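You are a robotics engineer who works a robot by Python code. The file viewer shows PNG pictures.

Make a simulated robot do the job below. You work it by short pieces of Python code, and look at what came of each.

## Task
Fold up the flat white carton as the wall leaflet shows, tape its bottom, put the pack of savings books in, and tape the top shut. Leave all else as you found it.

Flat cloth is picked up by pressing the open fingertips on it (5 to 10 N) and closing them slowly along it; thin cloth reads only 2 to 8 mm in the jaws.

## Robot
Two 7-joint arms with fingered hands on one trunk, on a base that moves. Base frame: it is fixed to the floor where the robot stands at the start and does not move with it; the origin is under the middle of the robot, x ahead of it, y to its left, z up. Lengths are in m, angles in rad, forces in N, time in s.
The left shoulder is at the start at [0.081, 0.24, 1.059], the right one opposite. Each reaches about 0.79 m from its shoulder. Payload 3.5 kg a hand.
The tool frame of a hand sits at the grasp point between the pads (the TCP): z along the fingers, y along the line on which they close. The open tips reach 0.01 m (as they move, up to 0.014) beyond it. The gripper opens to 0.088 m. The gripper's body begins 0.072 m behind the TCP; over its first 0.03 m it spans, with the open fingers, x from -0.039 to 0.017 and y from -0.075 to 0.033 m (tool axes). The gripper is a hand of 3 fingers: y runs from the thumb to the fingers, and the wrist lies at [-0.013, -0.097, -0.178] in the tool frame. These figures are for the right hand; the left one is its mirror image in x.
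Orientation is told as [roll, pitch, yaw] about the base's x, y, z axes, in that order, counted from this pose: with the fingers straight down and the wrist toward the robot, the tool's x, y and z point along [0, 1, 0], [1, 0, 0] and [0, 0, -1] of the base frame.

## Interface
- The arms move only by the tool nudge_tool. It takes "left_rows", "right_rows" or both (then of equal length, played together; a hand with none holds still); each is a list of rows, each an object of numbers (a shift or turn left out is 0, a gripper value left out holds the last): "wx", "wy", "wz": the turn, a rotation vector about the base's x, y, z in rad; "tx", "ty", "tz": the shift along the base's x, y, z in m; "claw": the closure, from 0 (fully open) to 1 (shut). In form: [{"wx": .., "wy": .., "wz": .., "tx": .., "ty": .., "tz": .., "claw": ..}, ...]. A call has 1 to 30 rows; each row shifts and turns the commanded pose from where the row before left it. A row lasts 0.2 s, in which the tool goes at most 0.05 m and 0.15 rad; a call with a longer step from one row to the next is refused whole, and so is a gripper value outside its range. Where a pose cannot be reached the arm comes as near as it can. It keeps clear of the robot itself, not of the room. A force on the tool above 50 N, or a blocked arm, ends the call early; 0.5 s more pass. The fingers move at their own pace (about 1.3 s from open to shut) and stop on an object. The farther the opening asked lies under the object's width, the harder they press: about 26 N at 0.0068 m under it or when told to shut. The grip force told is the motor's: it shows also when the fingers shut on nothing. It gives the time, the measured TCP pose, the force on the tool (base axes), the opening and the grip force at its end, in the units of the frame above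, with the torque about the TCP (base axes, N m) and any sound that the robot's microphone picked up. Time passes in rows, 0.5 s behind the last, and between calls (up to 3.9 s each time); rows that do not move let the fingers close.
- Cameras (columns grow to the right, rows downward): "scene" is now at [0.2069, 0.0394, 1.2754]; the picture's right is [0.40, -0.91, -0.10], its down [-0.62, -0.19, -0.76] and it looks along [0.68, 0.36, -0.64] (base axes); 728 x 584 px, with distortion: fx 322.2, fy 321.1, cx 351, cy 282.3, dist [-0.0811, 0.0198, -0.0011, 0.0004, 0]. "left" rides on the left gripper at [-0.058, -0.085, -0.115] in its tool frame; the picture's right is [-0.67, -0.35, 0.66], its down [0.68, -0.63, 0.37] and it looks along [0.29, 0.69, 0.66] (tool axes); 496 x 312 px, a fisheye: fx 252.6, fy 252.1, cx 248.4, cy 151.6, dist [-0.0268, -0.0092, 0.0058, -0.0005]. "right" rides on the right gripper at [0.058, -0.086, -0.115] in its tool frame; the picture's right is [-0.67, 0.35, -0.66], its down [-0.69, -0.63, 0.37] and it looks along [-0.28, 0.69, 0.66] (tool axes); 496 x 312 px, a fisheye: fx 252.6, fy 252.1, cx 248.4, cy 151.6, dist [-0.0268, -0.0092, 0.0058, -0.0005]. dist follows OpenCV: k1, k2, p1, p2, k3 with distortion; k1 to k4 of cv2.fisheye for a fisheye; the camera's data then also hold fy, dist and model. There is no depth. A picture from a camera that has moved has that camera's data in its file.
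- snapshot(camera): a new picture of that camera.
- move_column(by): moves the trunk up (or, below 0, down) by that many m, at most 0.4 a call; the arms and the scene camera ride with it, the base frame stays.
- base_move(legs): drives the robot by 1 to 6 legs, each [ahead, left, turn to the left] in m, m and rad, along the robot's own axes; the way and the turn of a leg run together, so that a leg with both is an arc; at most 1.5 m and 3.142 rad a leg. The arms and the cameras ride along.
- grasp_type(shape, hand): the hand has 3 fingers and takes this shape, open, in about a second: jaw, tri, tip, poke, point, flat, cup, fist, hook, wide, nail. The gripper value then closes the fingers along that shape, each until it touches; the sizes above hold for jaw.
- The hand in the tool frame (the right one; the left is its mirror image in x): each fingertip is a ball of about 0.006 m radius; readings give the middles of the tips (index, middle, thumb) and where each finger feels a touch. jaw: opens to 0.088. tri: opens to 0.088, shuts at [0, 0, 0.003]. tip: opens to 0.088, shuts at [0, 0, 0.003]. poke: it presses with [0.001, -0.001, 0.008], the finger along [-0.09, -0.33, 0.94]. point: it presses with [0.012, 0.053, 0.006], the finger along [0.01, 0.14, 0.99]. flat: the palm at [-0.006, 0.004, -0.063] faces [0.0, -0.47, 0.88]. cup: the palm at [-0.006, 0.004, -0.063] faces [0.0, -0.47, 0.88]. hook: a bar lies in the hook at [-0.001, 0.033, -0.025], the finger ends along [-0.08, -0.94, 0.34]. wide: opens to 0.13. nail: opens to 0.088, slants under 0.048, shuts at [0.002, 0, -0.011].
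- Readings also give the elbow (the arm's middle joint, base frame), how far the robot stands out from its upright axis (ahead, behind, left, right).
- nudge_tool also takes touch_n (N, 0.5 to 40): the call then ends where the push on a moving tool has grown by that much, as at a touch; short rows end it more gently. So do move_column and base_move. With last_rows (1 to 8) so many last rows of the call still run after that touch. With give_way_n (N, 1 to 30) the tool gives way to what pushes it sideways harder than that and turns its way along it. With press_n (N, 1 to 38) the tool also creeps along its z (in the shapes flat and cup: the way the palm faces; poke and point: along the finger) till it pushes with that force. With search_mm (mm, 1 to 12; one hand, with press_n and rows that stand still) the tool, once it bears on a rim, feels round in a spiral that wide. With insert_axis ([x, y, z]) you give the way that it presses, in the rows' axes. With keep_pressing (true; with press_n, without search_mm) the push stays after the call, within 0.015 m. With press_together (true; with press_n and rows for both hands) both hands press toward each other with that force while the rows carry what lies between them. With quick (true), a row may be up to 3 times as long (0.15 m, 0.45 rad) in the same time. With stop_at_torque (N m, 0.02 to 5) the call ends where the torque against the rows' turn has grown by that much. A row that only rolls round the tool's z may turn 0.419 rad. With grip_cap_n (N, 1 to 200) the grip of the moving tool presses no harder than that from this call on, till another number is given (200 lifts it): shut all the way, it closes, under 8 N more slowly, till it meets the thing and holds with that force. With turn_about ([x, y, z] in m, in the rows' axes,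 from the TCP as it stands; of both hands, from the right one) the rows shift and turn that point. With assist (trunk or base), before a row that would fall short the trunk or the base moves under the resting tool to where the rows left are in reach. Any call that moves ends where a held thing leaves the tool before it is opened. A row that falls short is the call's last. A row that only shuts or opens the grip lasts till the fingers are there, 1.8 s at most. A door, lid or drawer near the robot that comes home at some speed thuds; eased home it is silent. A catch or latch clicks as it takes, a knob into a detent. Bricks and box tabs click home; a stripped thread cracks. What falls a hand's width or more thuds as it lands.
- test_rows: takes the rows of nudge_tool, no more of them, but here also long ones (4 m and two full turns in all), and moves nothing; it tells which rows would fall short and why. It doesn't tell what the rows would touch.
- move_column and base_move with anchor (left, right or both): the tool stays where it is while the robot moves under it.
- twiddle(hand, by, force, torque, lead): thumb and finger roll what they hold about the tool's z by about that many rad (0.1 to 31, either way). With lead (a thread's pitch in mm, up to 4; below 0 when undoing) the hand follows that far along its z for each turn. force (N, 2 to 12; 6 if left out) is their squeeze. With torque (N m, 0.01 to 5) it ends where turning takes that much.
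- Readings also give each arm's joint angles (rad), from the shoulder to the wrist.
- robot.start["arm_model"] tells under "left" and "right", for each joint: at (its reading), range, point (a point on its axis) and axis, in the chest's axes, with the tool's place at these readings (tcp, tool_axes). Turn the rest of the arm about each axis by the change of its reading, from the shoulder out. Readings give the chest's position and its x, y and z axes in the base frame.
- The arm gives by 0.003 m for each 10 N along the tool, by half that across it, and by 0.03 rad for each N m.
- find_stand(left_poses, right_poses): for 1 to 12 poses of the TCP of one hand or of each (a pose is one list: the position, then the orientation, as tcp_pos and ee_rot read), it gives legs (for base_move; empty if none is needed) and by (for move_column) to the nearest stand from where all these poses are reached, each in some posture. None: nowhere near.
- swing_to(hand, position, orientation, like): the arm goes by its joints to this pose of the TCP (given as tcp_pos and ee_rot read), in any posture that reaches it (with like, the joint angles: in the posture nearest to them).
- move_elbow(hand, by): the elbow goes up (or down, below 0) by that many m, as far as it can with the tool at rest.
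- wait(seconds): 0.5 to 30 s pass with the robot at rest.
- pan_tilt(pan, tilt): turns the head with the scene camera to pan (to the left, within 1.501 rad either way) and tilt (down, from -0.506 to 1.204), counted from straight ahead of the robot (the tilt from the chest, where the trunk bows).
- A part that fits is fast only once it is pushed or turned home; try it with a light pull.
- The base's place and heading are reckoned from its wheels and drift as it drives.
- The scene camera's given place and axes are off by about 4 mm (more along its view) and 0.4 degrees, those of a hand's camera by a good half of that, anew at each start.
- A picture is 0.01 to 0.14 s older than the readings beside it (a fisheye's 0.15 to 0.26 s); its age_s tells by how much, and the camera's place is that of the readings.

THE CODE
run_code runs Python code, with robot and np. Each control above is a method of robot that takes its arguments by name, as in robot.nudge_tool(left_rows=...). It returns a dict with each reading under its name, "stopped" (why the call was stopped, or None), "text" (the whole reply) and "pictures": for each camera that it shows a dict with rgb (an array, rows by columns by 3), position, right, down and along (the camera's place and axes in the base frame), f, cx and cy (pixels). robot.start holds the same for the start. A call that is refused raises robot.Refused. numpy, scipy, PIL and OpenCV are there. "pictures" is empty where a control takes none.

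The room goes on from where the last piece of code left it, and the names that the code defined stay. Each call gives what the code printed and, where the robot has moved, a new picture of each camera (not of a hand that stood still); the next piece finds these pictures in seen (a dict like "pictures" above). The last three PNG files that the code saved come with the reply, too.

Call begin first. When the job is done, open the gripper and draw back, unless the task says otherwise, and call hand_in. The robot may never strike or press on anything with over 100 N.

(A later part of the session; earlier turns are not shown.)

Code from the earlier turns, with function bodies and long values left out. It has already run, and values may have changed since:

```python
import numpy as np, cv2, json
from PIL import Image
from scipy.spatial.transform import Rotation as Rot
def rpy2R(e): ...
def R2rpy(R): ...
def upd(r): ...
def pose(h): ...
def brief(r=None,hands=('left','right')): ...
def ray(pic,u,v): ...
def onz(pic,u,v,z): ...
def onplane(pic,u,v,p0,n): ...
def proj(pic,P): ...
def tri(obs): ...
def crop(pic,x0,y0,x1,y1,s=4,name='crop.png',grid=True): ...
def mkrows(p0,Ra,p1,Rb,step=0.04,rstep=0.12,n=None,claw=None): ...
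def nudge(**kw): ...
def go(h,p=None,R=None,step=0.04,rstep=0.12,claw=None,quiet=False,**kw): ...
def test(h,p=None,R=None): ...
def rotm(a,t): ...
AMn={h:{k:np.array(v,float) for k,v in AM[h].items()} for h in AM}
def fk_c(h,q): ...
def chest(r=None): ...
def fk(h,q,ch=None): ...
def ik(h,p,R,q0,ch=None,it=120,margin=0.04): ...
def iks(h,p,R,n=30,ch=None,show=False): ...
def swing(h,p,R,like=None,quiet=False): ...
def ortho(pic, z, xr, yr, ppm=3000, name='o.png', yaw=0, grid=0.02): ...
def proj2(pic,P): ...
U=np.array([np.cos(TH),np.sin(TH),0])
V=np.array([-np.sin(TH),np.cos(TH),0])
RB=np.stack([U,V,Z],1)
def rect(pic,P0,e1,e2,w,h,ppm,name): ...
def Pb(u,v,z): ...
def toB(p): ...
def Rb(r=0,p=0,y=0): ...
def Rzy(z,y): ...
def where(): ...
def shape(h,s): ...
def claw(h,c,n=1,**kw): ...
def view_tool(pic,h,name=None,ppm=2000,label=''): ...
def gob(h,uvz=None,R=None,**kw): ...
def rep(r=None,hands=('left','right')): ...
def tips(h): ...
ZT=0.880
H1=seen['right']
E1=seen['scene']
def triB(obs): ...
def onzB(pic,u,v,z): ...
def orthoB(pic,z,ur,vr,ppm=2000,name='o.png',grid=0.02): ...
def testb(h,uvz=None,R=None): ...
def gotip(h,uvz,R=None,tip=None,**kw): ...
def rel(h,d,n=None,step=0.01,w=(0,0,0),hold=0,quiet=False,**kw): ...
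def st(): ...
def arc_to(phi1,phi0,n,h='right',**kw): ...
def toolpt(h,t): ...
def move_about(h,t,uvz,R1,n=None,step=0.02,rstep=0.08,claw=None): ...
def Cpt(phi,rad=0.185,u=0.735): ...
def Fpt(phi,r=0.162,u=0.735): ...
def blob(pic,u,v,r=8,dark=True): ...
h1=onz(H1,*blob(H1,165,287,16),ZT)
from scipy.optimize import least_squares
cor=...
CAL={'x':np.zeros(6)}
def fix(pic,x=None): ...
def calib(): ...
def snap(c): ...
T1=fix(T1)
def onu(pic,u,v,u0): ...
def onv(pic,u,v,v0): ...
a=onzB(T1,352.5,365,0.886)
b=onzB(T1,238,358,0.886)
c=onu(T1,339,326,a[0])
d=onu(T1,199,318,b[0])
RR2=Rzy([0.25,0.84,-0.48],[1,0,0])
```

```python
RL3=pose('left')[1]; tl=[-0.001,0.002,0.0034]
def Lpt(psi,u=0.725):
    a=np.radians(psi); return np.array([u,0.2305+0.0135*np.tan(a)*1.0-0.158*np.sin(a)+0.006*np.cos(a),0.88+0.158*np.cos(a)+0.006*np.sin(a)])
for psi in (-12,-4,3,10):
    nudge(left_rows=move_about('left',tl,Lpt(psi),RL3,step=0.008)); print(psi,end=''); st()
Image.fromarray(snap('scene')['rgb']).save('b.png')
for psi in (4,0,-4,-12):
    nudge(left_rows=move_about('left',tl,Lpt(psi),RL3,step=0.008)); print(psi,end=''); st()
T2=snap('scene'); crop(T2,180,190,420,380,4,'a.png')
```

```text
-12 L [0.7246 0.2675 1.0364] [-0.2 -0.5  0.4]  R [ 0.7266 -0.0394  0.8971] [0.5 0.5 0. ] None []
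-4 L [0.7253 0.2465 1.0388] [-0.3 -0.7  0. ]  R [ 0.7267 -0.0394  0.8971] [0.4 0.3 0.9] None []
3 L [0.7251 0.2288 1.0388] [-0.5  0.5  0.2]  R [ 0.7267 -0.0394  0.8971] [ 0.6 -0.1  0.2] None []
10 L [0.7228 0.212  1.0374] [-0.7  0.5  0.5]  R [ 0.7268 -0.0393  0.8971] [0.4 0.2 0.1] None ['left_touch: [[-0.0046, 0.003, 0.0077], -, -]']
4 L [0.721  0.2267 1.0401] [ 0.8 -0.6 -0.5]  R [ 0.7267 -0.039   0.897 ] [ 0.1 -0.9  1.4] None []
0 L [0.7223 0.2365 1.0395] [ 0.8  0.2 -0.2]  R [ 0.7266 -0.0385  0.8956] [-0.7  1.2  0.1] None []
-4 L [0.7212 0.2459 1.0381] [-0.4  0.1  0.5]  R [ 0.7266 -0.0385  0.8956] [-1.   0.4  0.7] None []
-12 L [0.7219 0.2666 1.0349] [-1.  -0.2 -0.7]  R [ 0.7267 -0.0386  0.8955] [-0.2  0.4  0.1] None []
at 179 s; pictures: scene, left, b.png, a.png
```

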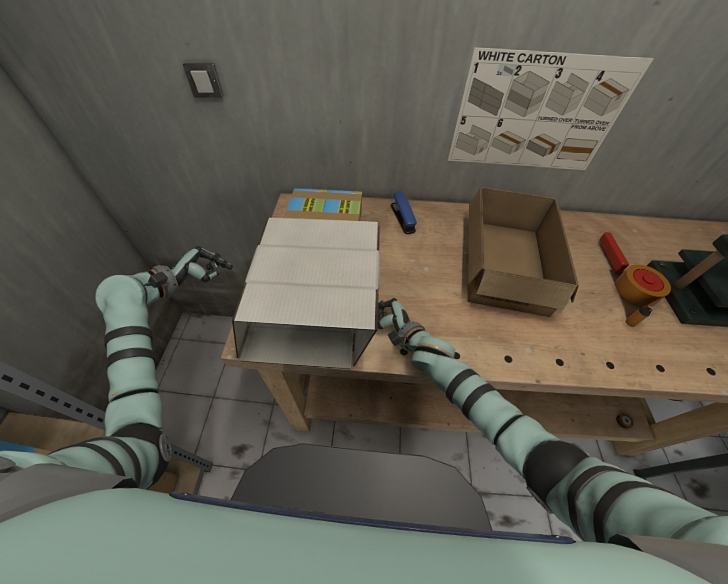

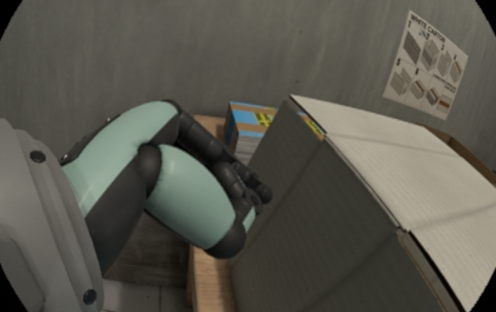

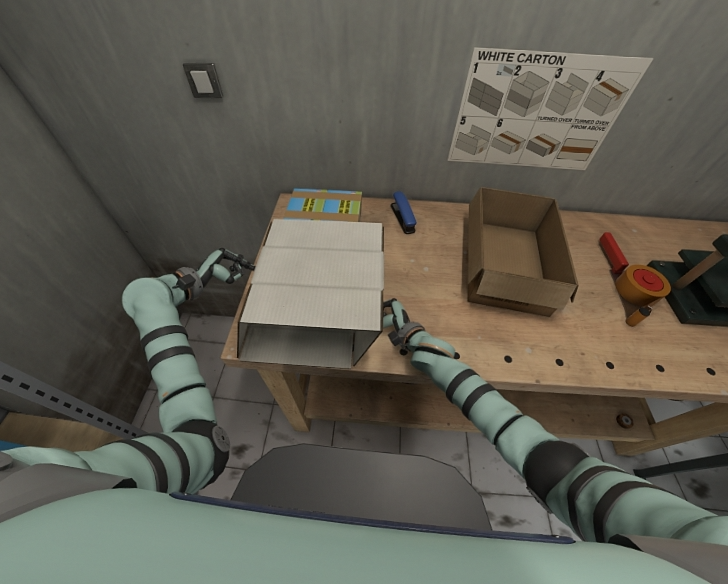

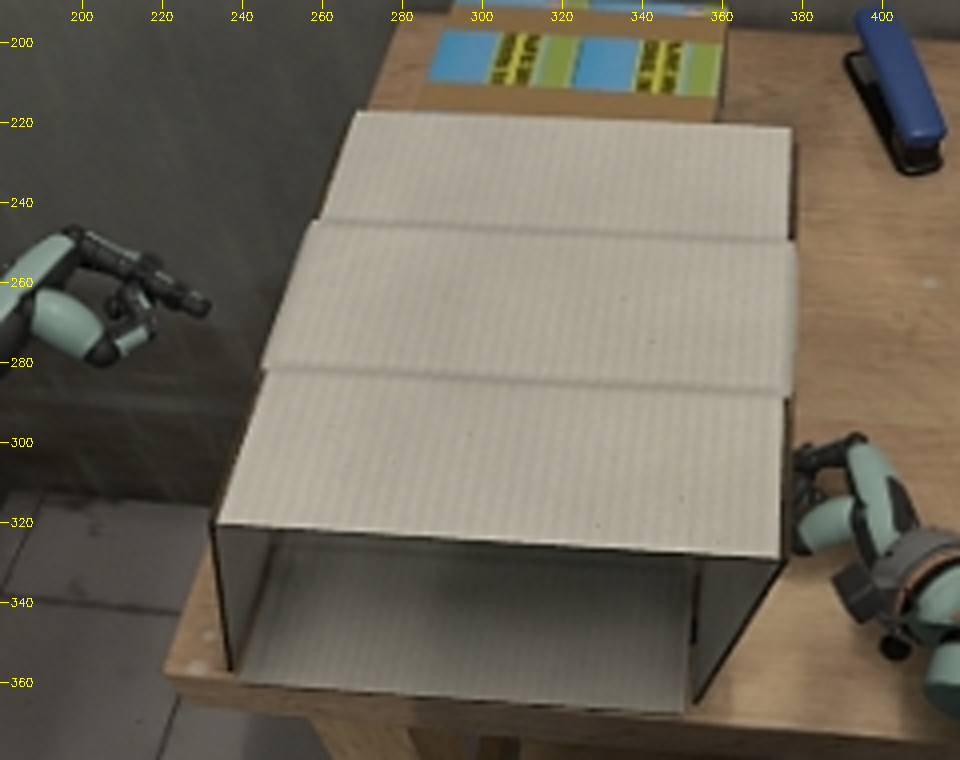

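```python
a=onzB(T2,353,365,0.886); b=onzB(T2,237.5,357,0.886); print(a,b)
c=onu(T2,375.5,329,a[0]); d=onu(T2,232.5,320,b[0]); print(c,d, np.degrees(np.arctan2(c[2]-a[2],a[1]-c[1])),np.degrees(np.arctan2(d[2]-b[2],b[1]-d[1])))
cor.append((Pb(*tips('left')[0]),robot.snapshot(camera='scene')['pictures']['scene'],(229.5,265.5))); calib()
gotip('left',(0.728,0.275,0.94),RL3,step=0.03)
gotip('left',(0.728,0.268,0.897),RL3,step=0.02)
rel('right',(0,-0.04,0.03),step=0.02,quiet=True)
gotip('right',(0.728,-0.075,1.035),RR2,step=0.03)
```

```text
[ 0.5908 -0.0124  0.886 ] [0.5836 0.2483 0.886 ]
[ 0.5908 -0.0521  1.0508] [0.5836 0.2088 1.052 ] 76.45562408388083 76.61527960191081
[-0.0042  0.004   0.0079  0.0034 -0.0015  0.0003] [ 0.2  1.  -0.4 -1.  -0.4 -0.8 -0.8  0.4  1.5 -0.8  0.2 -0.2 -0.4  0.3
 -0.1  1. ]
t 179.8 stopped: None
  left [0.7291, 0.2775, 0.9391] rpy [-1.064, -0.121, 0.222] F [0.2, -0.4, 0.3] M [0.01, -0.0, 0.01] w 0.0 g 0.1 q [0.3, 0.22, 0.61, 1.03, 1.7, -1.33, -0.1] elb [0.36, 0.27, 1.08]
  tip [0.7286 0.2747 0.9405]
t 180.8 stopped: None
  left [0.7272, 0.2691, 0.8958] rpy [-1.058, -0.112, 0.22] F [-0.4, -0.1, 0.4] M [-0.05, 0.01, -0.01] w 0.0 g 0.2 q [0.35, 0.22, 0.65, 0.8, 1.72, -1.29, -0.31] elb [0.37, 0.27, 1.09]
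  tip [0.7268 0.2662 0.8972]
t 183.2 stopped: None
  right [0.73, -0.0774, 1.0377] rpy [1.067, -0.125, -0.222] F [-0.3, 0.1, -0.3] M [0.01, -0.01, -0.03] w 0.0004 g 0.0 q [0.4, 0.51, -0.75, 1.68, 0.22, -0.46, 1.83] elb [0.38, -0.41, 1.12]
  tip [ 0.731  -0.0746  1.0382]
at 183 s; pictures: scene, right, left
```

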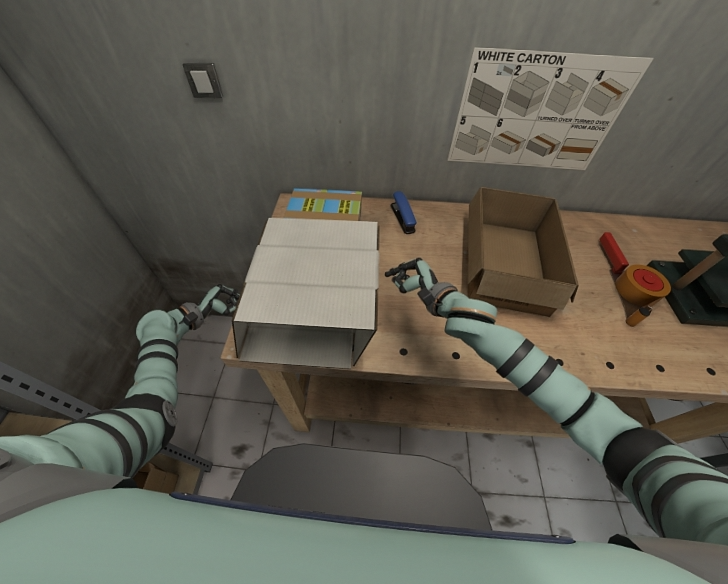

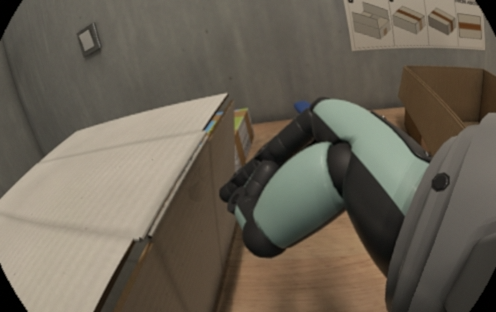

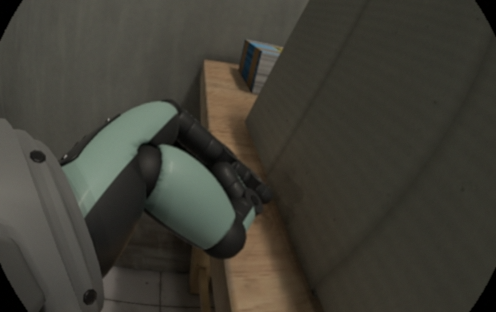

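```python
gotip('right',(0.731,-0.04,1.039),RR2,step=0.008); st()
gotip('right',(0.731,0.0,1.042),RR2,step=0.005); st()
gotip('right',(0.731,-0.05,1.042),RR2,step=0.008); st()
T2=snap('scene'); crop(T2,180,190,420,380,4,'a.png')
```

```text
t 184.7 stopped: None
  right [0.7299, -0.0426, 1.0369] rpy [1.067, -0.125, -0.222] F [-0.3, -0.4, -1.1] M [-0.06, 0.01, -0.03] w 0.0004 g 0.0 q [0.4, 0.4, -0.75, 1.64, 0.18, -0.51, 1.82] elb [0.38, -0.38, 1.11]
  tip [ 0.7308 -0.0398  1.0374]
 L [0.7268 0.2663 0.8972] [ 0.4 -0.8  0. ]  R [ 0.7308 -0.0398  1.0374] [-0.3 -0.4 -1.1] None []
t 186.9 stopped: None
  right [0.728, -0.0022, 1.0425] rpy [1.067, -0.125, -0.222] F [0.4, 0.2, 0.1] M [-0.03, -0.01, 0.01] w 0.0004 g 0.0 q [0.43, 0.28, -0.75, 1.6, 0.13, -0.57, 1.84] elb [0.39, -0.34, 1.1]
  >> right_touch: [[0.0043, 0.003, 0.0088], -, -]
  tip [7.290e-01 7.000e-04 1.043e+00]
 L [0.7269 0.2664 0.8972] [ 0.3 -0.2  0. ]  R [7.290e-01 7.000e-04 1.043e+00] [0.4 0.2 0.1] None ['right_touch: [[0.0043, 0.003, 0.0088], -, -]']
t 188.8 stopped: None
  right [0.7312, -0.0537, 1.0404] rpy [1.067, -0.125, -0.222] F [0.4, 0.5, 0.2] M [0.02, 0.01, -0.02] w 0.0004 g 0.1 q [0.42, 0.44, -0.76, 1.66, 0.19, -0.51, 1.85] elb [0.39, -0.39, 1.11]
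  tip [ 0.7322 -0.0509  1.0409]
 L [0.7268 0.2661 0.8973] [0.  0.4 0.7]  R [ 0.7322 -0.0509  1.0409] [0.4 0.5 0.2] None []
at 189 s; pictures: scene, right, a.png
```

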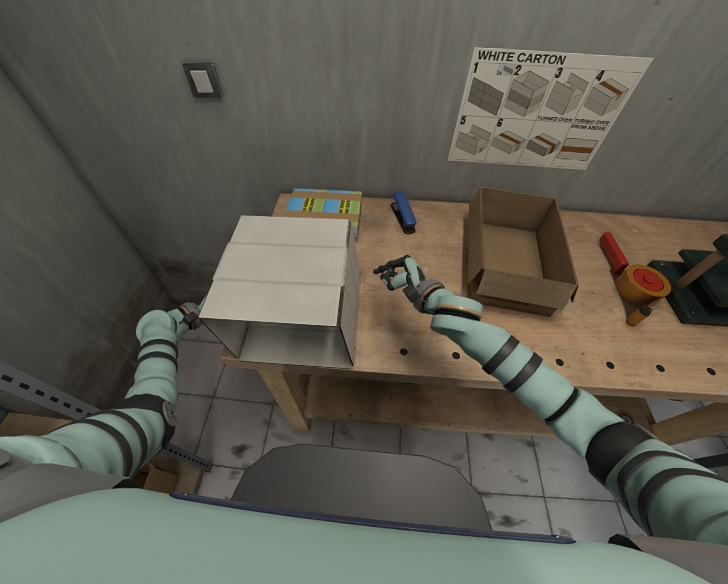

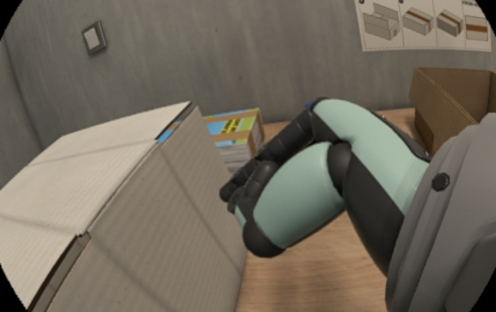

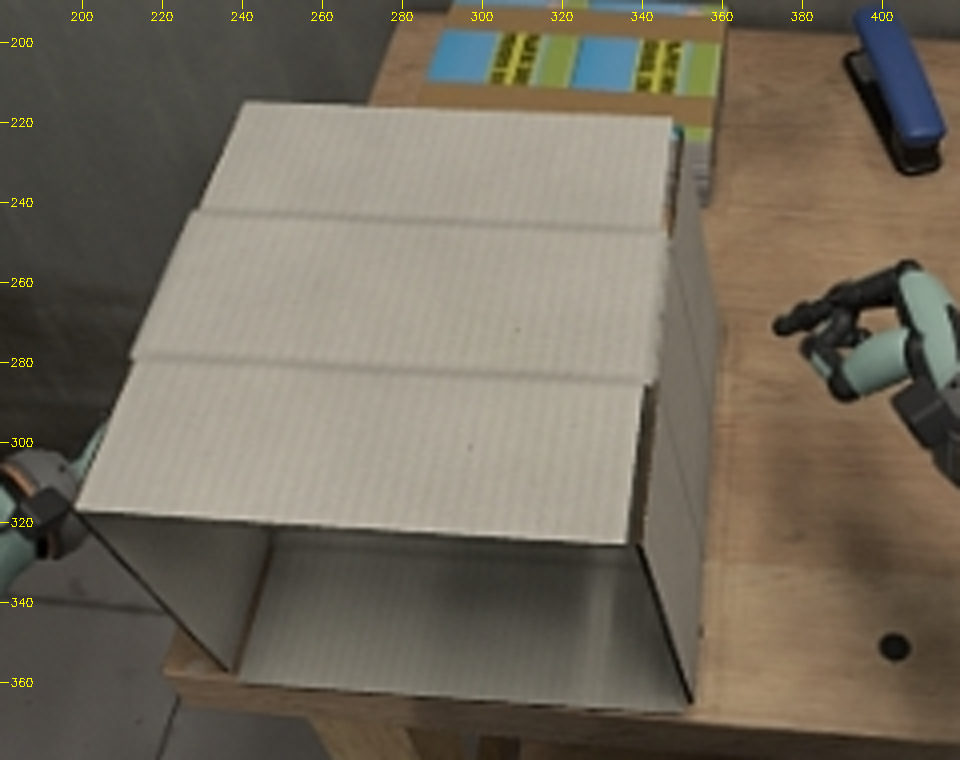

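```python
def margin(h,q):
    rg=AMn[h]['range']; return np.minimum(q-rg[:,0],rg[:,1]-q).min()
def ikc(h,p,R,q0,ch=None,it=40,qpref=None):
    """ik with joint centring in the null space"""
    q,e=ik(h,p,R,q0,ch,it=it)
    if e>1e-3: return q,e
    rg=AMn[h]['range']; mid=rg.mean(1); half=(rg[:,1]-rg[:,0])/2
    for k in range(3):
        pp,RR_,P,Ax=fk_c(h,q); J=np.r_[np.cross(Ax,pp-P).T,0.3*Ax.T]; n=np.linalg.svd(J)[2][-1]
        g=-((q-mid)/half)**5/half; s=np.clip(n@g*0.5,-0.08,0.08)
        q2,e2=ik(h,p,R,q+n*s,ch,it=10)
        if e2<1e-3: q,e=q2,e2
    return q,e
def pathcheck(h,poses,n=16,ch=None,show=4,q0s=None):
    res=[]
    starts=[q for _,q in iks(h,*poses[0],n=n,ch=ch)] if q0s is None else q0s
    for q in starts:
        qs=[];ok=True
        for k in range(4): q,e=ikc(h,*poses[0],q,ch)
        for p,R in poses:
            q2,e=ikc(h,p,R,q,ch)
            if e>2e-3 or np.abs(q2-q).max()>0.9: ok=False;break
            q=q2; qs.append(q)
        res.append((len(qs),min([margin(h,x) for x in qs]) if qs else 0,qs))
    res.sort(key=lambda x:(-x[0],-x[1]))
    out=[]
    for k,m,qs in res:
        if not qs or any(np.abs(qs[0]-o[2][0]).max()<0.3 for o in out): continue
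        out.append((k,m,qs))
        if len(out)<=show: print(h,k,'/',len(poses),'m %.2f'%m,np.round(qs[0],2).tolist(),'->',np.round(qs[-1],2).tolist(),'elb',np.round(toB(fk(h,qs[0],ch)[2][3]),2),np.round(toB(fk(h,qs[-1],ch)[2][3]),2))
    if not out: print(h,'none')
    return out
def Ry(a): return Rot.from_rotvec(V*a).as_matrix()
import time; t0=time.time()
for p0 in (0,0.35):
  for h,v,s in (('right',-0.03,1),('left',0.23,-1)):
    Rst=Ry(p0)@Rzy([1,0,0],[0,s,0])
    poses=[(Pb(0.625+0.11*k/9,v,0.97+0.17*min(1,k/5)),Ry(np.pi/2*k/9)@Rst) for k in range(10)]
    print('pitch',p0); pathcheck(h,poses,n=14)
print(time.time()-t0)
```

```text
pitch 0
right 10 / 10 m 0.47 [-0.11, 0.07, -0.67, 1.55, -0.11, 0.17, -1.57] -> [1.04, 0.18, -0.43, 1.17, 1.74, -1.87, -0.21] elb [ 0.22 -0.29  1.05] [ 0.52 -0.28  1.23]
right 10 / 10 m 0.35 [-0.2, -0.05, -0.54, 1.55, -1.01, 0.26, -0.84] -> [1.14, 0.35, -0.75, 1.18, 1.92, -1.59, -0.28] elb [ 0.2  -0.26  1.06] [ 0.54 -0.32  1.26]
right 10 / 10 m 0.16 [0.03, 0.22, -0.88, 1.56, 1.04, 0.32, -2.59] -> [1.01, 0.11, -0.32, 1.17, 1.68, -1.96, -0.2] elb [ 0.26 -0.34  1.06] [ 0.52 -0.27  1.22]
right 10 / 10 m 0.05 [0.57, 0.44, -1.57, 1.57, 1.54, 1.07, -2.9] -> [1.6, 0.54, -1.65, 1.19, 2.6, -0.95, -0.69] elb [ 0.41 -0.38  1.12] [ 0.56 -0.33  1.39]
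pitch 0
left 10 / 10 m 0.45 [0.28, 1.11, -1.29, 1.62, -1.79, -1.0, 1.67] -> [1.25, 1.12, -1.33, 1.23, -1.26, 1.44, 1.33] elb [0.31 0.44 1.21] [0.47 0.4  1.37]
left 10 / 10 m 0.45 [0.73, 1.09, -1.96, 1.62, -1.29, -1.42, 1.68] -> [1.38, 1.14, -1.56, 1.23, -1.07, 1.36, 1.28] elb [0.4  0.43 1.25] [0.48 0.39 1.39]
left 10 / 10 m 0.38 [-0.2, -0.02, 0.42, 1.6, -1.81, 1.34, -0.55] -> [0.89, 0.91, -0.55, 1.21, -2.0, 1.9, 1.3] elb [0.2  0.2  1.05] [0.47 0.38 1.27]
left 10 / 10 m 0.29 [-0.25, 0.59, -0.24, 1.59, -0.65, 0.69, -0.84] -> [1.67, 1.08, -2.1, 1.22, -0.61, 1.22, 1.09] elb [0.19 0.35 1.1 ] [0.49 0.36 1.44]
pitch 0.35
right 10 / 10 m 0.55 [0.06, 0.24, -0.84, 1.76, -0.23, -0.43, -0.68] -> [1.29, 0.15, -0.59, 0.59, 2.16, -1.94, -0.27] elb [ 0.27 -0.34  1.06] [ 0.55 -0.25  1.3 ]
right 10 / 10 m 0.10 [1.12, 0.4, -2.05, 1.77, -0.26, -1.38, 1.2] -> [1.72, 0.21, -2.27, 0.59, -0.28, 1.51, 1.43] elb [ 0.52 -0.34  1.23] [ 0.55 -0.23  1.39]
right 2 / 10 m 0.09 [0.15, 0.32, -0.95, 1.77, 2.49, 0.5, 2.54] -> [0.37, 0.43, -1.03, 1.9, 2.77, 0.81, 2.47] elb [ 0.3  -0.36  1.07] [ 0.37 -0.39  1.1 ]
right 1 / 10 m 0.14 [-0.23, -0.14, -0.48, 1.75, -2.73, 0.51, 0.86] -> [-0.23, -0.14, -0.48, 1.75, -2.73, 0.51, 0.86] elb [ 0.2  -0.24  1.06] [ 0.2  -0.24  1.06]
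pitch 0.35
left 10 / 10 m 0.53 [-0.27, 0.3, 0.13, 1.79, -1.87, 0.98, 0.2] -> [1.2, 0.79, -1.0, 0.68, -1.85, 2.19, 1.06] elb [0.18 0.28 1.07] [0.52 0.32 1.32]
left 10 / 10 m 0.16 [-0.28, 0.46, -0.01, 1.79, 1.87, -0.78, -2.48] -> [1.15, 0.74, -0.76, 0.67, 2.7, -2.3, -0.44] elb [0.18 0.32 1.09] [0.52 0.32 1.31]
left 10 / 10 m 0.10 [-0.1, 1.02, -0.6, 1.8, 0.02, 0.24, -0.75] -> [1.53, 0.8, -2.05, 0.68, -0.83, 1.89, 0.97] elb [0.24 0.44 1.18] [0.53 0.31 1.39]
left 10 / 10 m 0.10 [0.71, 1.27, -1.77, 1.82, 1.28, 0.86, -1.95] -> [1.18, 0.77, -0.89, 0.67, 2.76, -2.24, -0.5] elb [0.37 0.45 1.28] [0.52 0.32 1.32]
2.970855236053467
at 189 s; pictures: none, as the robot has not moved
```

```python
rel('left',(-0.01,0.05,0.01),step=0.02)
gob('left',(0.62,0.36,0.98),Rzy([0.6,-0.6,-0.5],[0.7,0.7,0]))
gob('right',(0.62,-0.14,1.02),Rzy([0.6,0.6,-0.5],[0.7,-0.7,0]))
shape('left','jaw'); shape('right','jaw')
a=np.radians(8.5); yw=0.035
RgR=Rzy([1,yw,0],[0,np.cos(a),-np.sin(a)]); RgL=Rzy([1,yw,0],[0,-np.cos(a),np.sin(a)])
testb('right',(0.53,-0.003,0.97),RgR); testb('left',(0.53,0.257,0.97),RgL)
```

```text
t 189.9 stopped: None
  left [0.7173, 0.3191, 0.9068] rpy [-1.057, -0.113, 0.22] F [0.3, 1.1, 0.2] M [0.01, 0.02, -0.02] w 0.0 g 0.2 q [0.37, 0.33, 0.68, 0.7, 1.79, -1.38, -0.3] elb [0.37, 0.3, 1.11]
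  tip [0.7168 0.3163 0.9082]
t 191.5 stopped: None
  left [0.6192, 0.3627, 0.9806] rpy [-1.039, 0.002, 0.786] F [-0.2, 1.0, 0.0] M [0.0, 0.01, -0.01] w 0.0 g 0.0 q [-0.24, 0.21, 0.48, 1.76, 1.32, -0.85, 0.55] elb [0.19, 0.27, 1.07]
t 193.6 stopped: None
  right [0.619, -0.1385, 1.0187] rpy [1.033, -0.006, -0.785] F [-0.2, -0.7, 0.2] M [-0.0, -0.03, -0.02] w 0.0004 g 0.0 q [-0.2, 0.2, -0.59, 2.08, -0.34, -0.95, 2.18] elb [0.2, -0.34, 1.06]
every row is in reach
every row is in reach
at 196 s; pictures: scene, right, left
```

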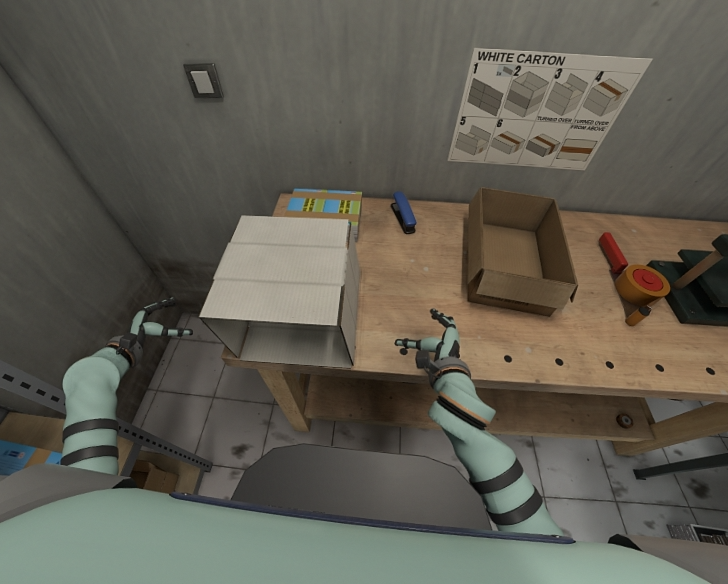

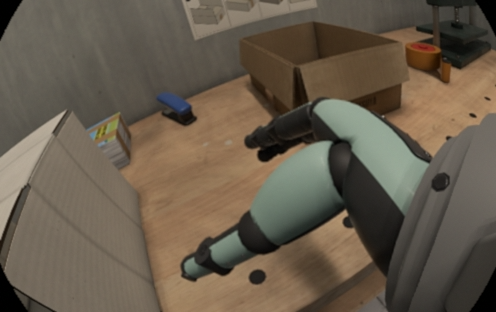

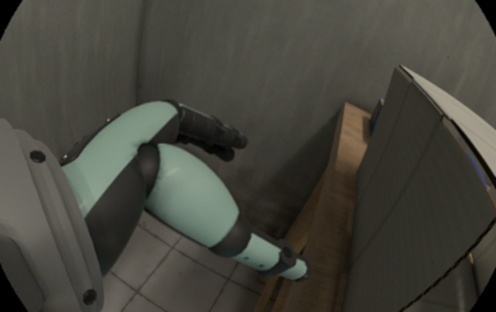

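```python
gob('left',(0.53,0.35,1.0)); gob('right',(0.53,-0.12,1.02))
testb('right',(0.53,-0.05,1.0),RgR); testb('left',(0.53,0.30,1.0),RgL)
for h,R in (('right',RgR),('left',RgL)):
    print(np.round(toB(Rot.from_matrix(R@pose(h)[1].T).as_rotvec()),2))
```

```text
t 199.6 stopped: None
  left [0.531, 0.3475, 1.0] rpy [-1.041, -0.001, 0.783] F [0.6, -0.8, -0.6] M [-0.02, 0.01, 0.01] w 0.082 g 0.1 q [-0.53, 0.2, 0.45, 2.0, 1.43, -0.8, 0.53] elb [0.1, 0.26, 1.09]
t 201.4 stopped: None
  right [0.531, -0.1216, 1.0189] rpy [1.035, -0.007, -0.786] F [0.2, -0.2, -0.6] M [0.0, 0.0, 0.01] w 0.0865 g 0.1 q [-0.46, 0.21, -0.74, 2.23, -0.6, -0.91, 2.24] elb [0.12, -0.33, 1.08]
every row is in reach
every row is in reach
[-2.74 -1.12  0.83]
[ 2.52 -1.06 -0.6 ]
at 202 s; pictures: scene, right, left
```

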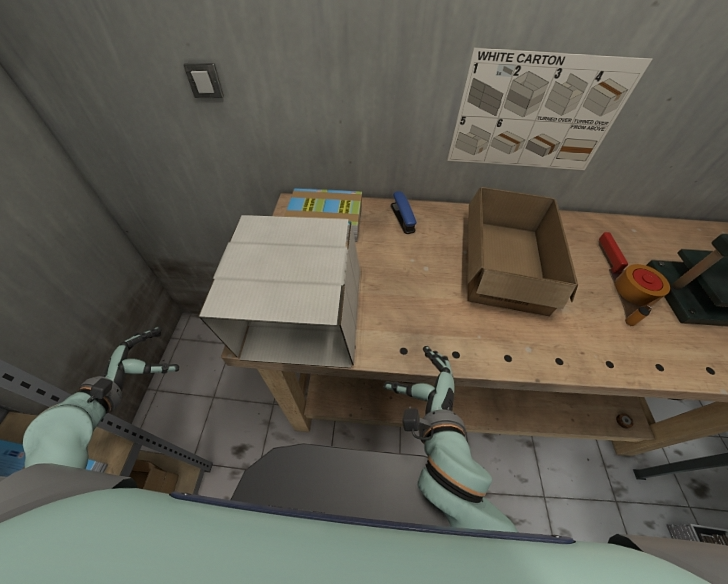

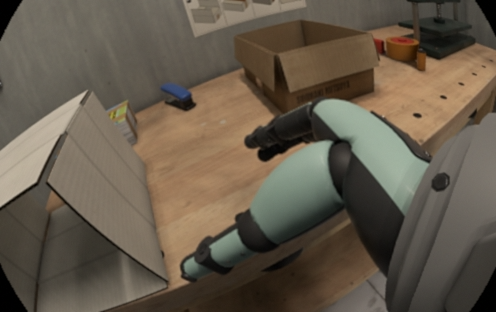

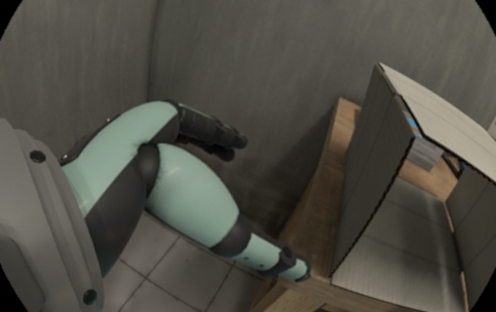

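```python
F1r=seen['right'];F1l=seen['left']
gob('right',(0.53,-0.05,1.0),RgR); gob('left',(0.53,0.29,1.0),RgL)
T3=snap('scene')
print(triB([(T3,352.5,365),(F1r,168,288)]),triB([(T3,339.5,326),(F1r,49,182)]),triB([(T3,237.5,357),(F1l,330,282)]),triB([(T3,199,318),(F1l,413,137)]))
```

```text
t 209.5 stopped: None
  right [0.5303, -0.0503, 1.0033] rpy [-1.573, 0.146, 1.604] F [0.5, -0.2, 0.2] M [-0.01, 0.02, 0.0] w 0.0865 g 0.0 q [0.21, 0.57, -1.39, 1.97, -1.06, -0.88, 0.22] elb [0.31, -0.43, 1.09]
t 214.8 stopped: None
  left [0.5319, 0.291, 0.9988] rpy [1.576, -0.144, -1.538] F [0.5, -0.2, 0.9] M [0.01, 0.01, 0.02] w 0.082 g 0.0 q [-0.41, 0.01, 0.55, 1.73, 2.4, -1.54, -2.77] elb [0.14, 0.21, 1.07]
([0.5862, -0.0104, 0.8838], [0.0037, 0.0037]) ([0.5839, 0.0085, 1.0623], [0.0028, 0.0028]) ([0.5768, 0.2445, 0.8883], [0.0033, 0.0033]) ([0.5756, 0.2694, 1.0599], [0.0024, 0.0024])
at 215 s; pictures: scene, right, left
```

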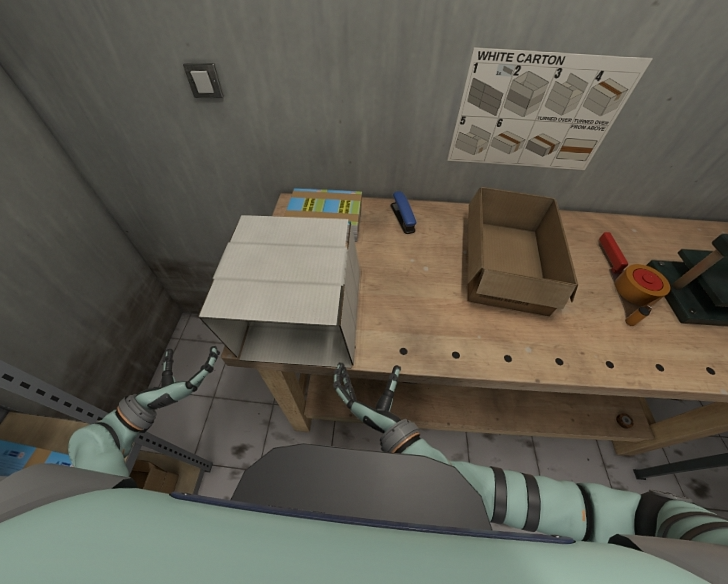

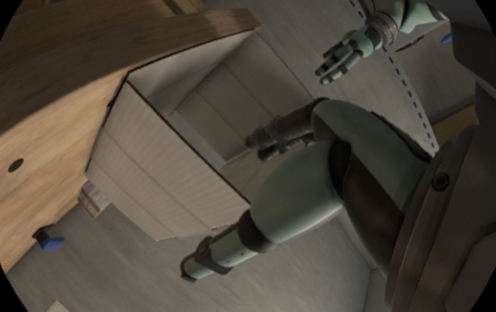

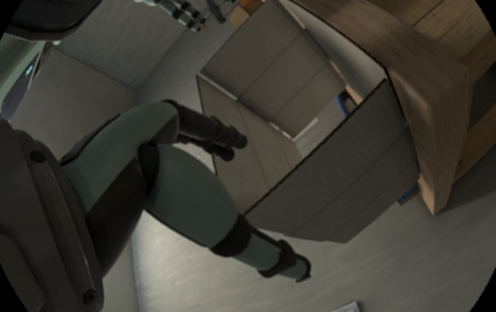

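```python
gob('right',(0.55,-0.002,0.973),RgR); gob('left',(0.545,0.256,0.974),RgL)
def rows_through(h,poses,start=None):
    p,R=start or pose(h); rows=[]
    for p1,R1 in poses:
        d=p1-p; w=Rot.from_matrix(R1@R.T).as_rotvec()
        rows.append({k:float(v) for k,v in zip(('tx','ty','tz','wx','wy','wz'),np.r_[d,w])}); p,R=p1,R1
    return rows
RsR=Rzy([1,0,0],[0,1,0]); RsL=Rzy([1,0,0],[0,-1,0])
def standpath(h):
    s=1 if h=='left' else -1; R=RsL if h=='left' else RsR; P=[]
    for k in range(0,16):
        al=np.pi/2*k/15; z=max(1.01+0.0*k,0.91+0.245*np.sin(al)+0.09*np.cos(al)); 
        if al>np.radians(70): z=1.171
        P.append((Pb(0.62+0.10*(k/15)**2,0.129-0.109*k/15+s*0.129,z),Ry(al)@R))
    return P
for h,R,g in (('right',RgR,(0.625,0.0005,0.973)),('left',RgL,(0.616,0.2585,0.974))):
    print(robot.test_rows(**{h+'_rows':rows_through(h,[(Pb(*g),R)]+standpath(h))})['text'])
```

```text
t 218.0 stopped: None
  right [0.5479, -0.0012, 0.9713] rpy [-1.572, 0.151, 1.601] F [-0.4, 0.5, -0.1] M [0.01, -0.02, -0.03] w 0.0865 g 0.2 q [0.25, 0.38, -1.39, 1.73, -1.1, -0.86, 0.26] elb [0.32, -0.37, 1.07]
t 219.0 stopped: None
  left [0.5431, 0.2544, 0.9753] rpy [1.575, -0.146, -1.539] F [0.4, 0.2, 0.6] M [0.0, 0.04, 0.0] w 0.082 g 0.1 q [-0.41, -0.03, 0.46, 1.68, 2.35, -1.47, -2.89] elb [0.14, 0.19, 1.07]
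every row is in reach
right fingertips at the last pose, as now bent (base frame): [[0.719, 0.025, 1.169], [0.732, 0.028, 1.169], [0.736, -0.072, 1.171]]
every row is in reach
left fingertips at the last pose, as now bent (base frame): [[0.698, 0.186, 1.168], [0.712, 0.187, 1.167], [0.691, 0.286, 1.17]]
at 219 s; pictures: scene, right, left
```

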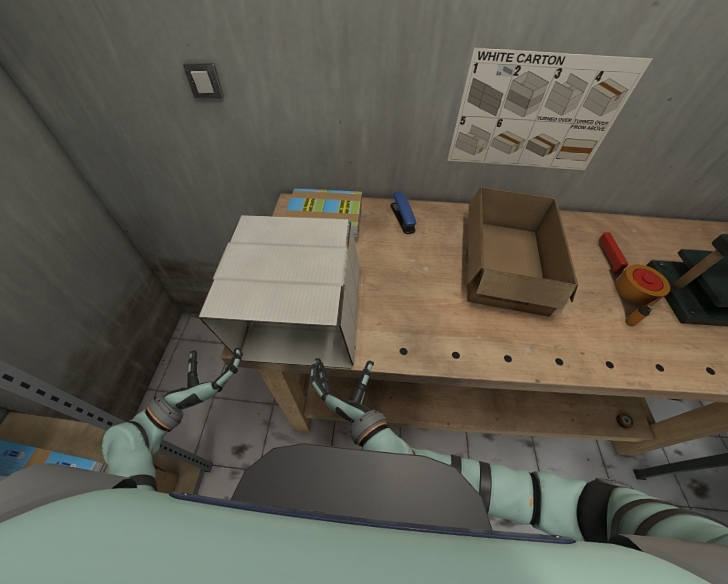

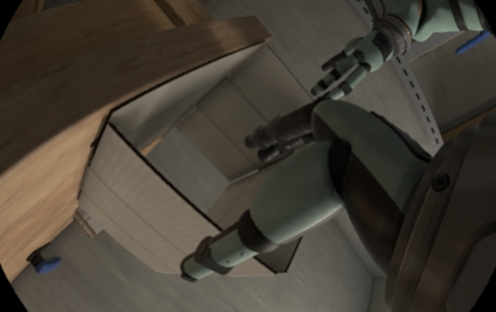

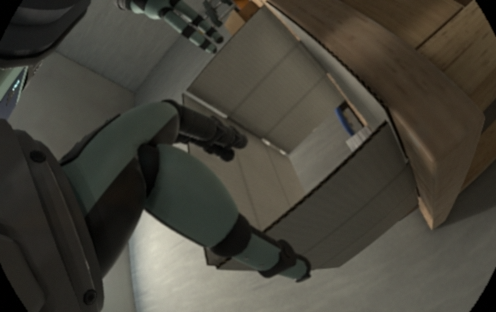

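```python
def go2(pl,Rl,pr,Rr,step=0.02,rstep=0.08,n=None,cl=None,cr=None,quiet=False,**kw):
    p0,Ra=pose('left'); p1,Rb_=pose('right')
    pl=p0 if pl is None else Pb(*pl); pr=p1 if pr is None else Pb(*pr); Rl=Ra if Rl is None else Rl; Rr=Rb_ if Rr is None else Rr
    n=n or max(len(mkrows(p0,Ra,pl,Rl,step,rstep)),len(mkrows(p1,Rb_,pr,Rr,step,rstep)))
    a=mkrows(p0,Ra,pl,Rl,n=n,claw=cl); b=mkrows(p1,Rb_,pr,Rr,n=n,claw=cr)
    for i in range(0,n,30):
        r=nudge(left_rows=a[i:i+30],right_rows=b[i:i+30],**kw)
        if r['stopped']: break
    if not quiet: rep(r)
    return r
go2((0.616,0.2585,0.974),RgL,(0.625,0.0005,0.973),RgR,cl=0.4,cr=0.4)
r=nudge(left_rows=[{'claw':0.8}],right_rows=[{'claw':0.8}]); rep(r)
r=nudge(left_rows=[{'claw':1.0}]*2,right_rows=[{'claw':1.0}]*2,grip_cap_n=18); rep(r)
```

```text
t 223.2 stopped: None
  left [0.6155, 0.2599, 0.9733] rpy [1.566, -0.149, -1.53] F [0.1, 0.1, -1.4] M [0.01, 0.02, -0.02] w 0.0537 g 0.1 q [-0.21, 0.01, 0.47, 1.55, 2.25, -1.38, -2.88] elb [0.2, 0.21, 1.06]
  right [0.6276, -0.0008, 0.9732] rpy [-1.571, 0.151, 1.603] F [-0.7, -0.1, -0.6] M [-0.01, -0.01, 0.03] w 0.0527 g 0.1 q [0.39, 0.36, -1.31, 1.59, -1.06, -0.74, 0.32] elb [0.37, -0.36, 1.09]
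t 224.7 stopped: None
  left [0.6153, 0.2599, 0.9734] rpy [1.566, -0.147, -1.53] F [0.1, 0.8, -0.2] M [0.02, 0.01, 0.02] w 0.0179 g 0.0 q [-0.21, 0.01, 0.47, 1.55, 2.25, -1.38, -2.88] elb [0.2, 0.21, 1.06]
  right [0.6273, -0.0009, 0.9733] rpy [-1.571, 0.151, 1.603] F [-0.1, 1.0, -0.6] M [0.02, -0.02, 0.0] w 0.0167 g 0.1 q [0.39, 0.36, -1.31, 1.59, -1.06, -0.74, 0.32] elb [0.37, -0.36, 1.09]
  >> left_mean force: [-0.03, 0.06, -0.3]
  >> right_mean force: [-0.08, 0.15, -0.11]
t 227.2 stopped: None
  left [0.6165, 0.2601, 0.9738] rpy [1.566, -0.147, -1.53] F [-0.9, 1.2, 0.2] M [0.02, 0.03, 0.01] w 0.0 g 18.1 q [-0.21, 0.01, 0.47, 1.56, 2.25, -1.38, -2.88] elb [0.2, 0.21, 1.06]
  right [0.6263, -0.0007, 0.9755] rpy [-1.574, 0.149, 1.604] F [0.7, -1.3, 2.5] M [0.08, -0.02, -0.01] w 0.0001 g 17.5 q [0.39, 0.36, -1.31, 1.59, -1.06, -0.75, 0.33] elb [0.37, -0.36, 1.09]
  >> left_mean force: [-0.12, 0.34, 0.18]
  >> left_touch: [[-0.0026, 0.0012, 0.0028], [0.0104, 0.0006, 0.003], [0.001, -0.002, 0.0014]]
  >> right_mean force: [-0.08, 0.24, 1.49]
  >> right_touch: [[0.01, 0.0007, 0.0017], [-0.0085, 0.0008, 0.0029], [0.0007, -0.0027, 0.0031]]
at 227 s; pictures: scene, right, left
```

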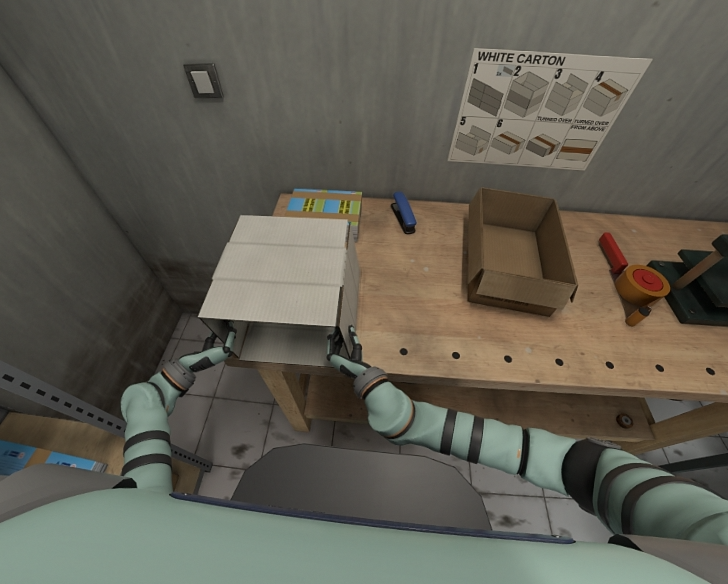

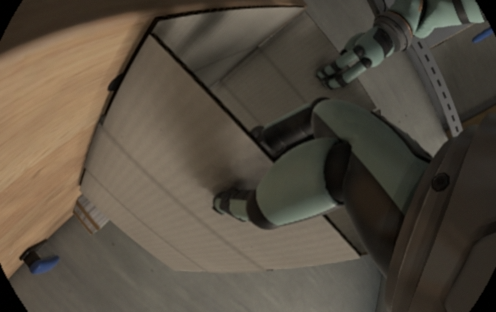

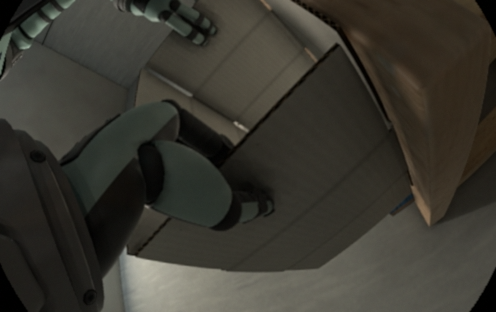

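```python
def standpath(h):
    s=1 if h=='left' else -1; R=RsL if h=='left' else RsR; P=[]
    for k in range(0,21):
        al=np.pi/2*k/20; z=max(1.01+0.0*k,0.915+0.245*np.sin(al)+0.09*np.cos(al)); 
        if al>np.radians(70): z=1.176
        P.append((Pb(0.62+0.10*(k/20)**2,0.129-0.109*k/20+s*0.1305,z),Ry(al)@R))
    return P
PL,PR=standpath('left'),standpath('right')
go2(toB(PL[0][0]),RsL,toB(PR[0][0]),RsR,step=0.008,rstep=0.03)
r=nudge(left_rows=rows_through('left',PL[1:11]),right_rows=rows_through('right',PR[1:11])); rep(r)
```

```text
t 228.9 stopped: None
  left [0.6196, 0.259, 1.0101] rpy [1.573, -0.005, -1.577] F [-0.2, 1.8, -1.2] M [0.01, 0.12, 0.0] w 0.0 g 17.7 q [-0.23, 0.06, 0.43, 1.72, 2.12, -1.34, -2.79] elb [0.19, 0.22, 1.06]
  right [0.6194, -0.0005, 1.0085] rpy [-1.563, 0.004, 1.572] F [0.2, -1.4, -0.4] M [-0.03, 0.03, 0.0] w 0.0001 g 18.5 q [0.35, 0.36, -1.26, 1.69, -1.1, -0.77, 0.41] elb [0.36, -0.37, 1.09]
  >> left_touch: [[-0.0026, 0.0021, 0.0033], [0.0104, 0.0009, 0.0022], [0.0007, -0.0015, 0.0024]]
  >> right_touch: [[0.004, 0.002, 0.002], [-0.008, 0.0019, 0.0033], [0.0011, -0.0023, 0.0028]]
t 232.1 stopped: None
  left [0.6468, 0.2039, 1.1508] rpy [0.781, 0.001, -1.568] F [-0.2, 0.2, 0.1] M [-0.01, 0.04, 0.0] w 0.0 g 18.0 q [0.1, 0.82, 0.04, 2.22, 1.64, -1.39, -0.89] elb [0.3, 0.41, 1.15]
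  right [0.6449, -0.056, 1.1516] rpy [-0.788, 0.002, 1.569] F [0.5, -0.9, -0.9] M [-0.02, 0.01, -0.04] w 0.0001 g 18.0 q [0.81, 0.66, -0.93, 2.22, 0.9, -1.31, 0.05] elb [0.47, -0.43, 1.21]
  >> left_touch: [[-0.0023, 0.0004, 0.0028], [0.0102, 0.0012, 0.003], [0.0015, -0.0028, 0.0027]]
  >> right_touch: [[0.0088, 0.0011, 0.002], [-0.0111, 0.0009, 0.0029], [0.0019, -0.0028, 0.0025]]
at 232 s; pictures: scene, right, left
```

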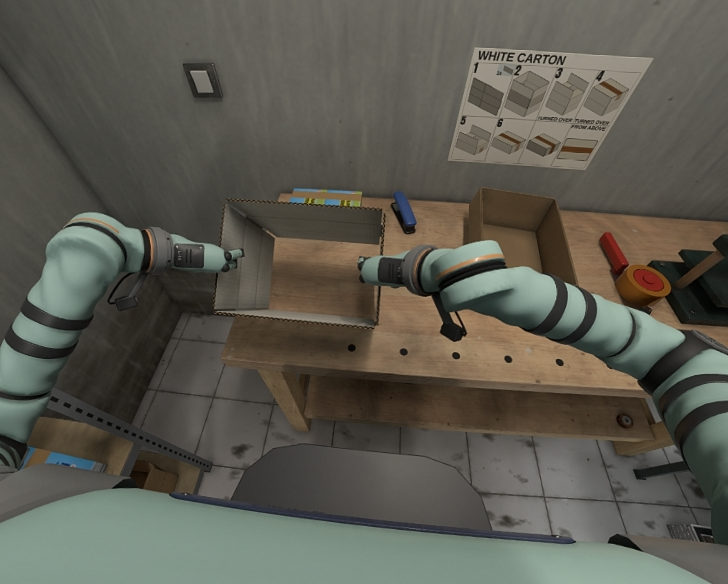

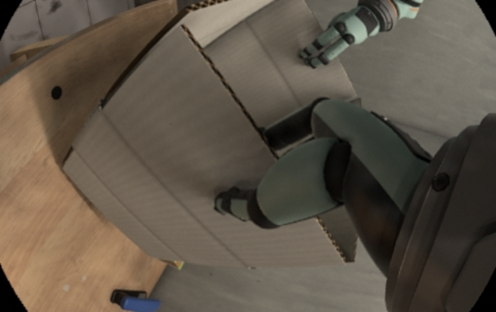

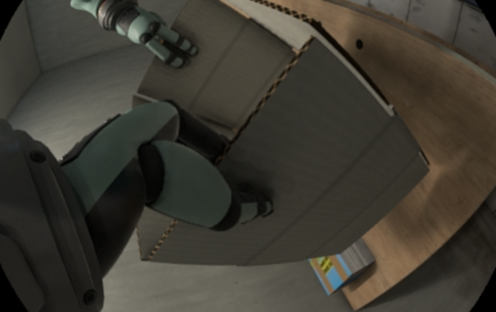

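```python
r=nudge(left_rows=rows_through('left',PL[11:]),right_rows=rows_through('right',PR[11:])); rep(r)
RdL=PL[-1][1]; RdR=PR[-1][1]
go2((0.742,0.1505,1.15),RdL,(0.742,-0.1105,1.15),RdR,step=0.01)
```

```text
t 234.7 stopped: None
  left [0.7191, 0.1515, 1.1761] rpy [0.007, 0.001, -1.576] F [-0.8, 0.5, -0.5] M [0.0, 0.01, -0.01] w 0.0 g 17.7 q [0.92, 0.86, -0.54, 1.47, 2.29, -1.85, -0.35] elb [0.48, 0.37, 1.28]
  right [0.7227, -0.1106, 1.1766] rpy [-0.003, -0.004, 1.566] F [0.9, -0.8, -0.3] M [-0.01, -0.04, -0.03] w 0.0001 g 17.5 q [1.17, 0.69, -0.88, 1.44, 2.15, -1.51, -0.28] elb [0.53, -0.41, 1.31]
  >> left_touch: [[-0.0045, -0.0002, 0.0024], [0.011, 0.002, 0.0034], [0.0034, -0.003, 0.0029]]
  >> right_touch: [[0.0051, 0.0023, 0.0032], [-0.0108, -0.0001, 0.0023], [-0.0023, -0.0021, 0.0026]]
t 236.6 stopped: None
  left [0.7408, 0.1497, 1.1515] rpy [-0.007, -0.004, -1.568] F [0.3, 0.5, -0.6] M [0.01, 0.01, 0.0] w 0.0 g 17.6 q [0.94, 0.79, -0.56, 1.32, 2.24, -1.85, -0.44] elb [0.49, 0.35, 1.27]
  right [0.7407, -0.1105, 1.1463] rpy [-0.002, 0.002, 1.569] F [-0.2, 0.8, -0.8] M [0.03, 0.01, 0.01] w 0.0001 g 18.1 q [1.15, 0.63, -0.88, 1.31, 2.13, -1.51, -0.37] elb [0.53, -0.39, 1.29]
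  >> left_touch: [[-0.0071, -0.0001, 0.0024], [0.0101, 0.0027, 0.0029], [0.0012, -0.0025, 0.0042]]
  >> right_touch: [[0.0059, 0.0021, 0.0029], [-0.0087, 0.0008, 0.0019], [-0.0011, -0.0019, 0.0026]]
at 237 s; pictures: scene, right, left
```

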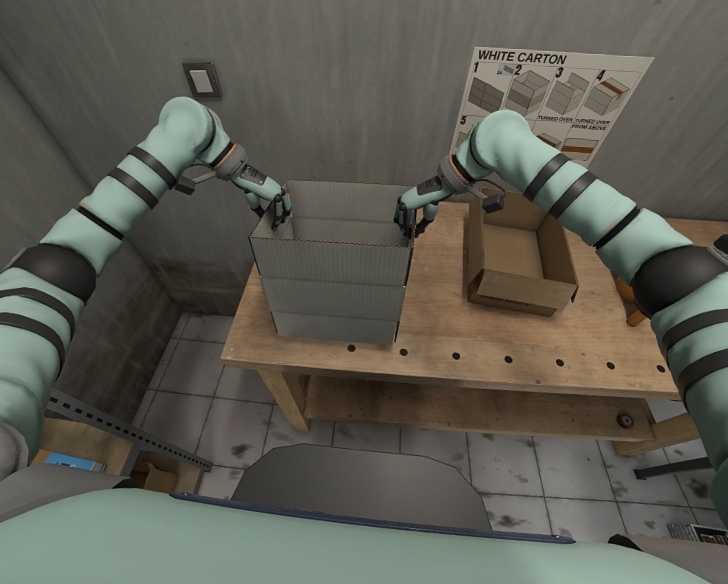

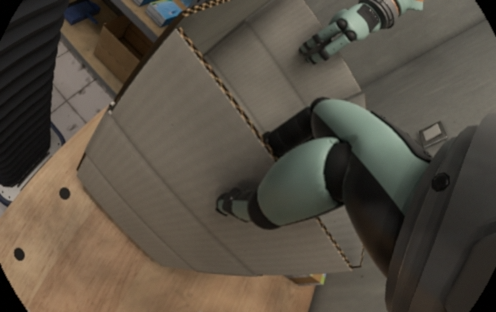

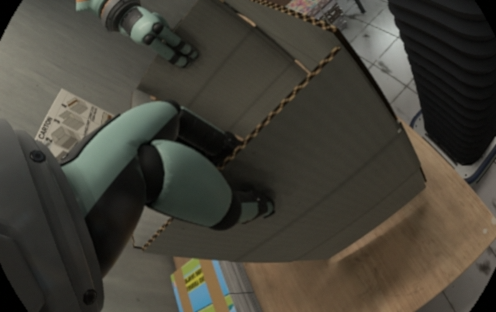

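```python
def rel2(dl,dr,n,wl=(0,0,0),wr=(0,0,0),hold=0,quiet=False,**kw):
    def rw(d,w):
        d=RB@np.array(d,float)/n; w=RB@np.array(w,float)/n
        return [{k:float(v) for k,v in zip(('tx','ty','tz','wx','wy','wz'),np.r_[d,w])}]*n+[{'tx':0.}]*hold
    r=nudge(left_rows=rw(dl,wl),right_rows=rw(dr,wr),**kw)
    if not quiet: rep(r)
    return r
rel2((0,0,-0.014),(0,0,-0.011),3,quiet=True)
rel2((0,0,-0.024),(0,0,-0.024),12,touch_n=2.5)
r=upd(robot.wait(seconds=1)); rep(r)
T4=snap('scene'); crop(T4,230,165,450,360,5,'a.png')
```

```text
t 240.2 stopped: stopped in row 7 (left hand): the force on the tool changed by as much as was asked; the commanded pose now lies on the row's line, as far along as the tool got
  left [0.74, 0.1515, 1.1279] rpy [-0.007, -0.004, -1.568] F [0.0, 0.0, 0.1] M [-0.02, -0.04, -0.02] w 0.0 g 17.9 q [0.9, 0.76, -0.55, 1.3, 2.2, -1.82, -0.49] elb [0.48, 0.35, 1.25]
  right [0.7407, -0.11, 1.1269] rpy [-0.002, 0.004, 1.569] F [-0.3, -1.6, -0.1] M [0.04, -0.02, -0.01] w 0.0001 g 18.1 q [1.12, 0.61, -0.89, 1.3, 2.09, -1.48, -0.4] elb [0.53, -0.39, 1.28]
  >> left_touch: [[-0.001, 0.0015, 0.0032], [0.0078, 0.0019, 0.0033], [0.0007, -0.0033, 0.0025]]
  >> right_touch: [[0.0058, 0.0018, 0.0027], [-0.0092, 0.0007, 0.003], [-0.0014, -0.0024, 0.0028]]
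  >> stopped in row 7 (left hand): the force on the tool changed by as much as was asked; the commanded pose now lies on the row's line, as far along as the tool got
t 241.2 stopped: None
  left [0.7399, 0.1515, 1.1279] rpy [-0.007, -0.004, -1.568] F [0.4, -0.2, -0.4] M [-0.01, 0.03, -0.02] w 0.0 g 18.0 q [0.9, 0.76, -0.55, 1.3, 2.2, -1.82, -0.49] elb [0.48, 0.35, 1.25]
  right [0.7406, -0.1099, 1.1269] rpy [-0.002, 0.004, 1.569] F [-0.1, -0.1, -0.9] M [-0.03, -0.03, -0.01] w 0.0001 g 18.3 q [1.12, 0.61, -0.89, 1.3, 2.09, -1.48, -0.4] elb [0.53, -0.39, 1.28]
  >> left_mean force: [-0.13, 0.24, 0.05]
  >> left_touch: [[-0.0003, 0.0011, 0.0022], [0.0079, 0.002, 0.0031], [0.0007, -0.0025, 0.0026]]
  >> right_mean force: [-0.1, 0.28, -0.6]
  >> right_touch: [[0.0056, 0.0022, 0.0028], [-0.0089, 0.0011, 0.003], [-0.0008, -0.0021, 0.0032]]
at 241 s; pictures: scene, right, left, a.png
```

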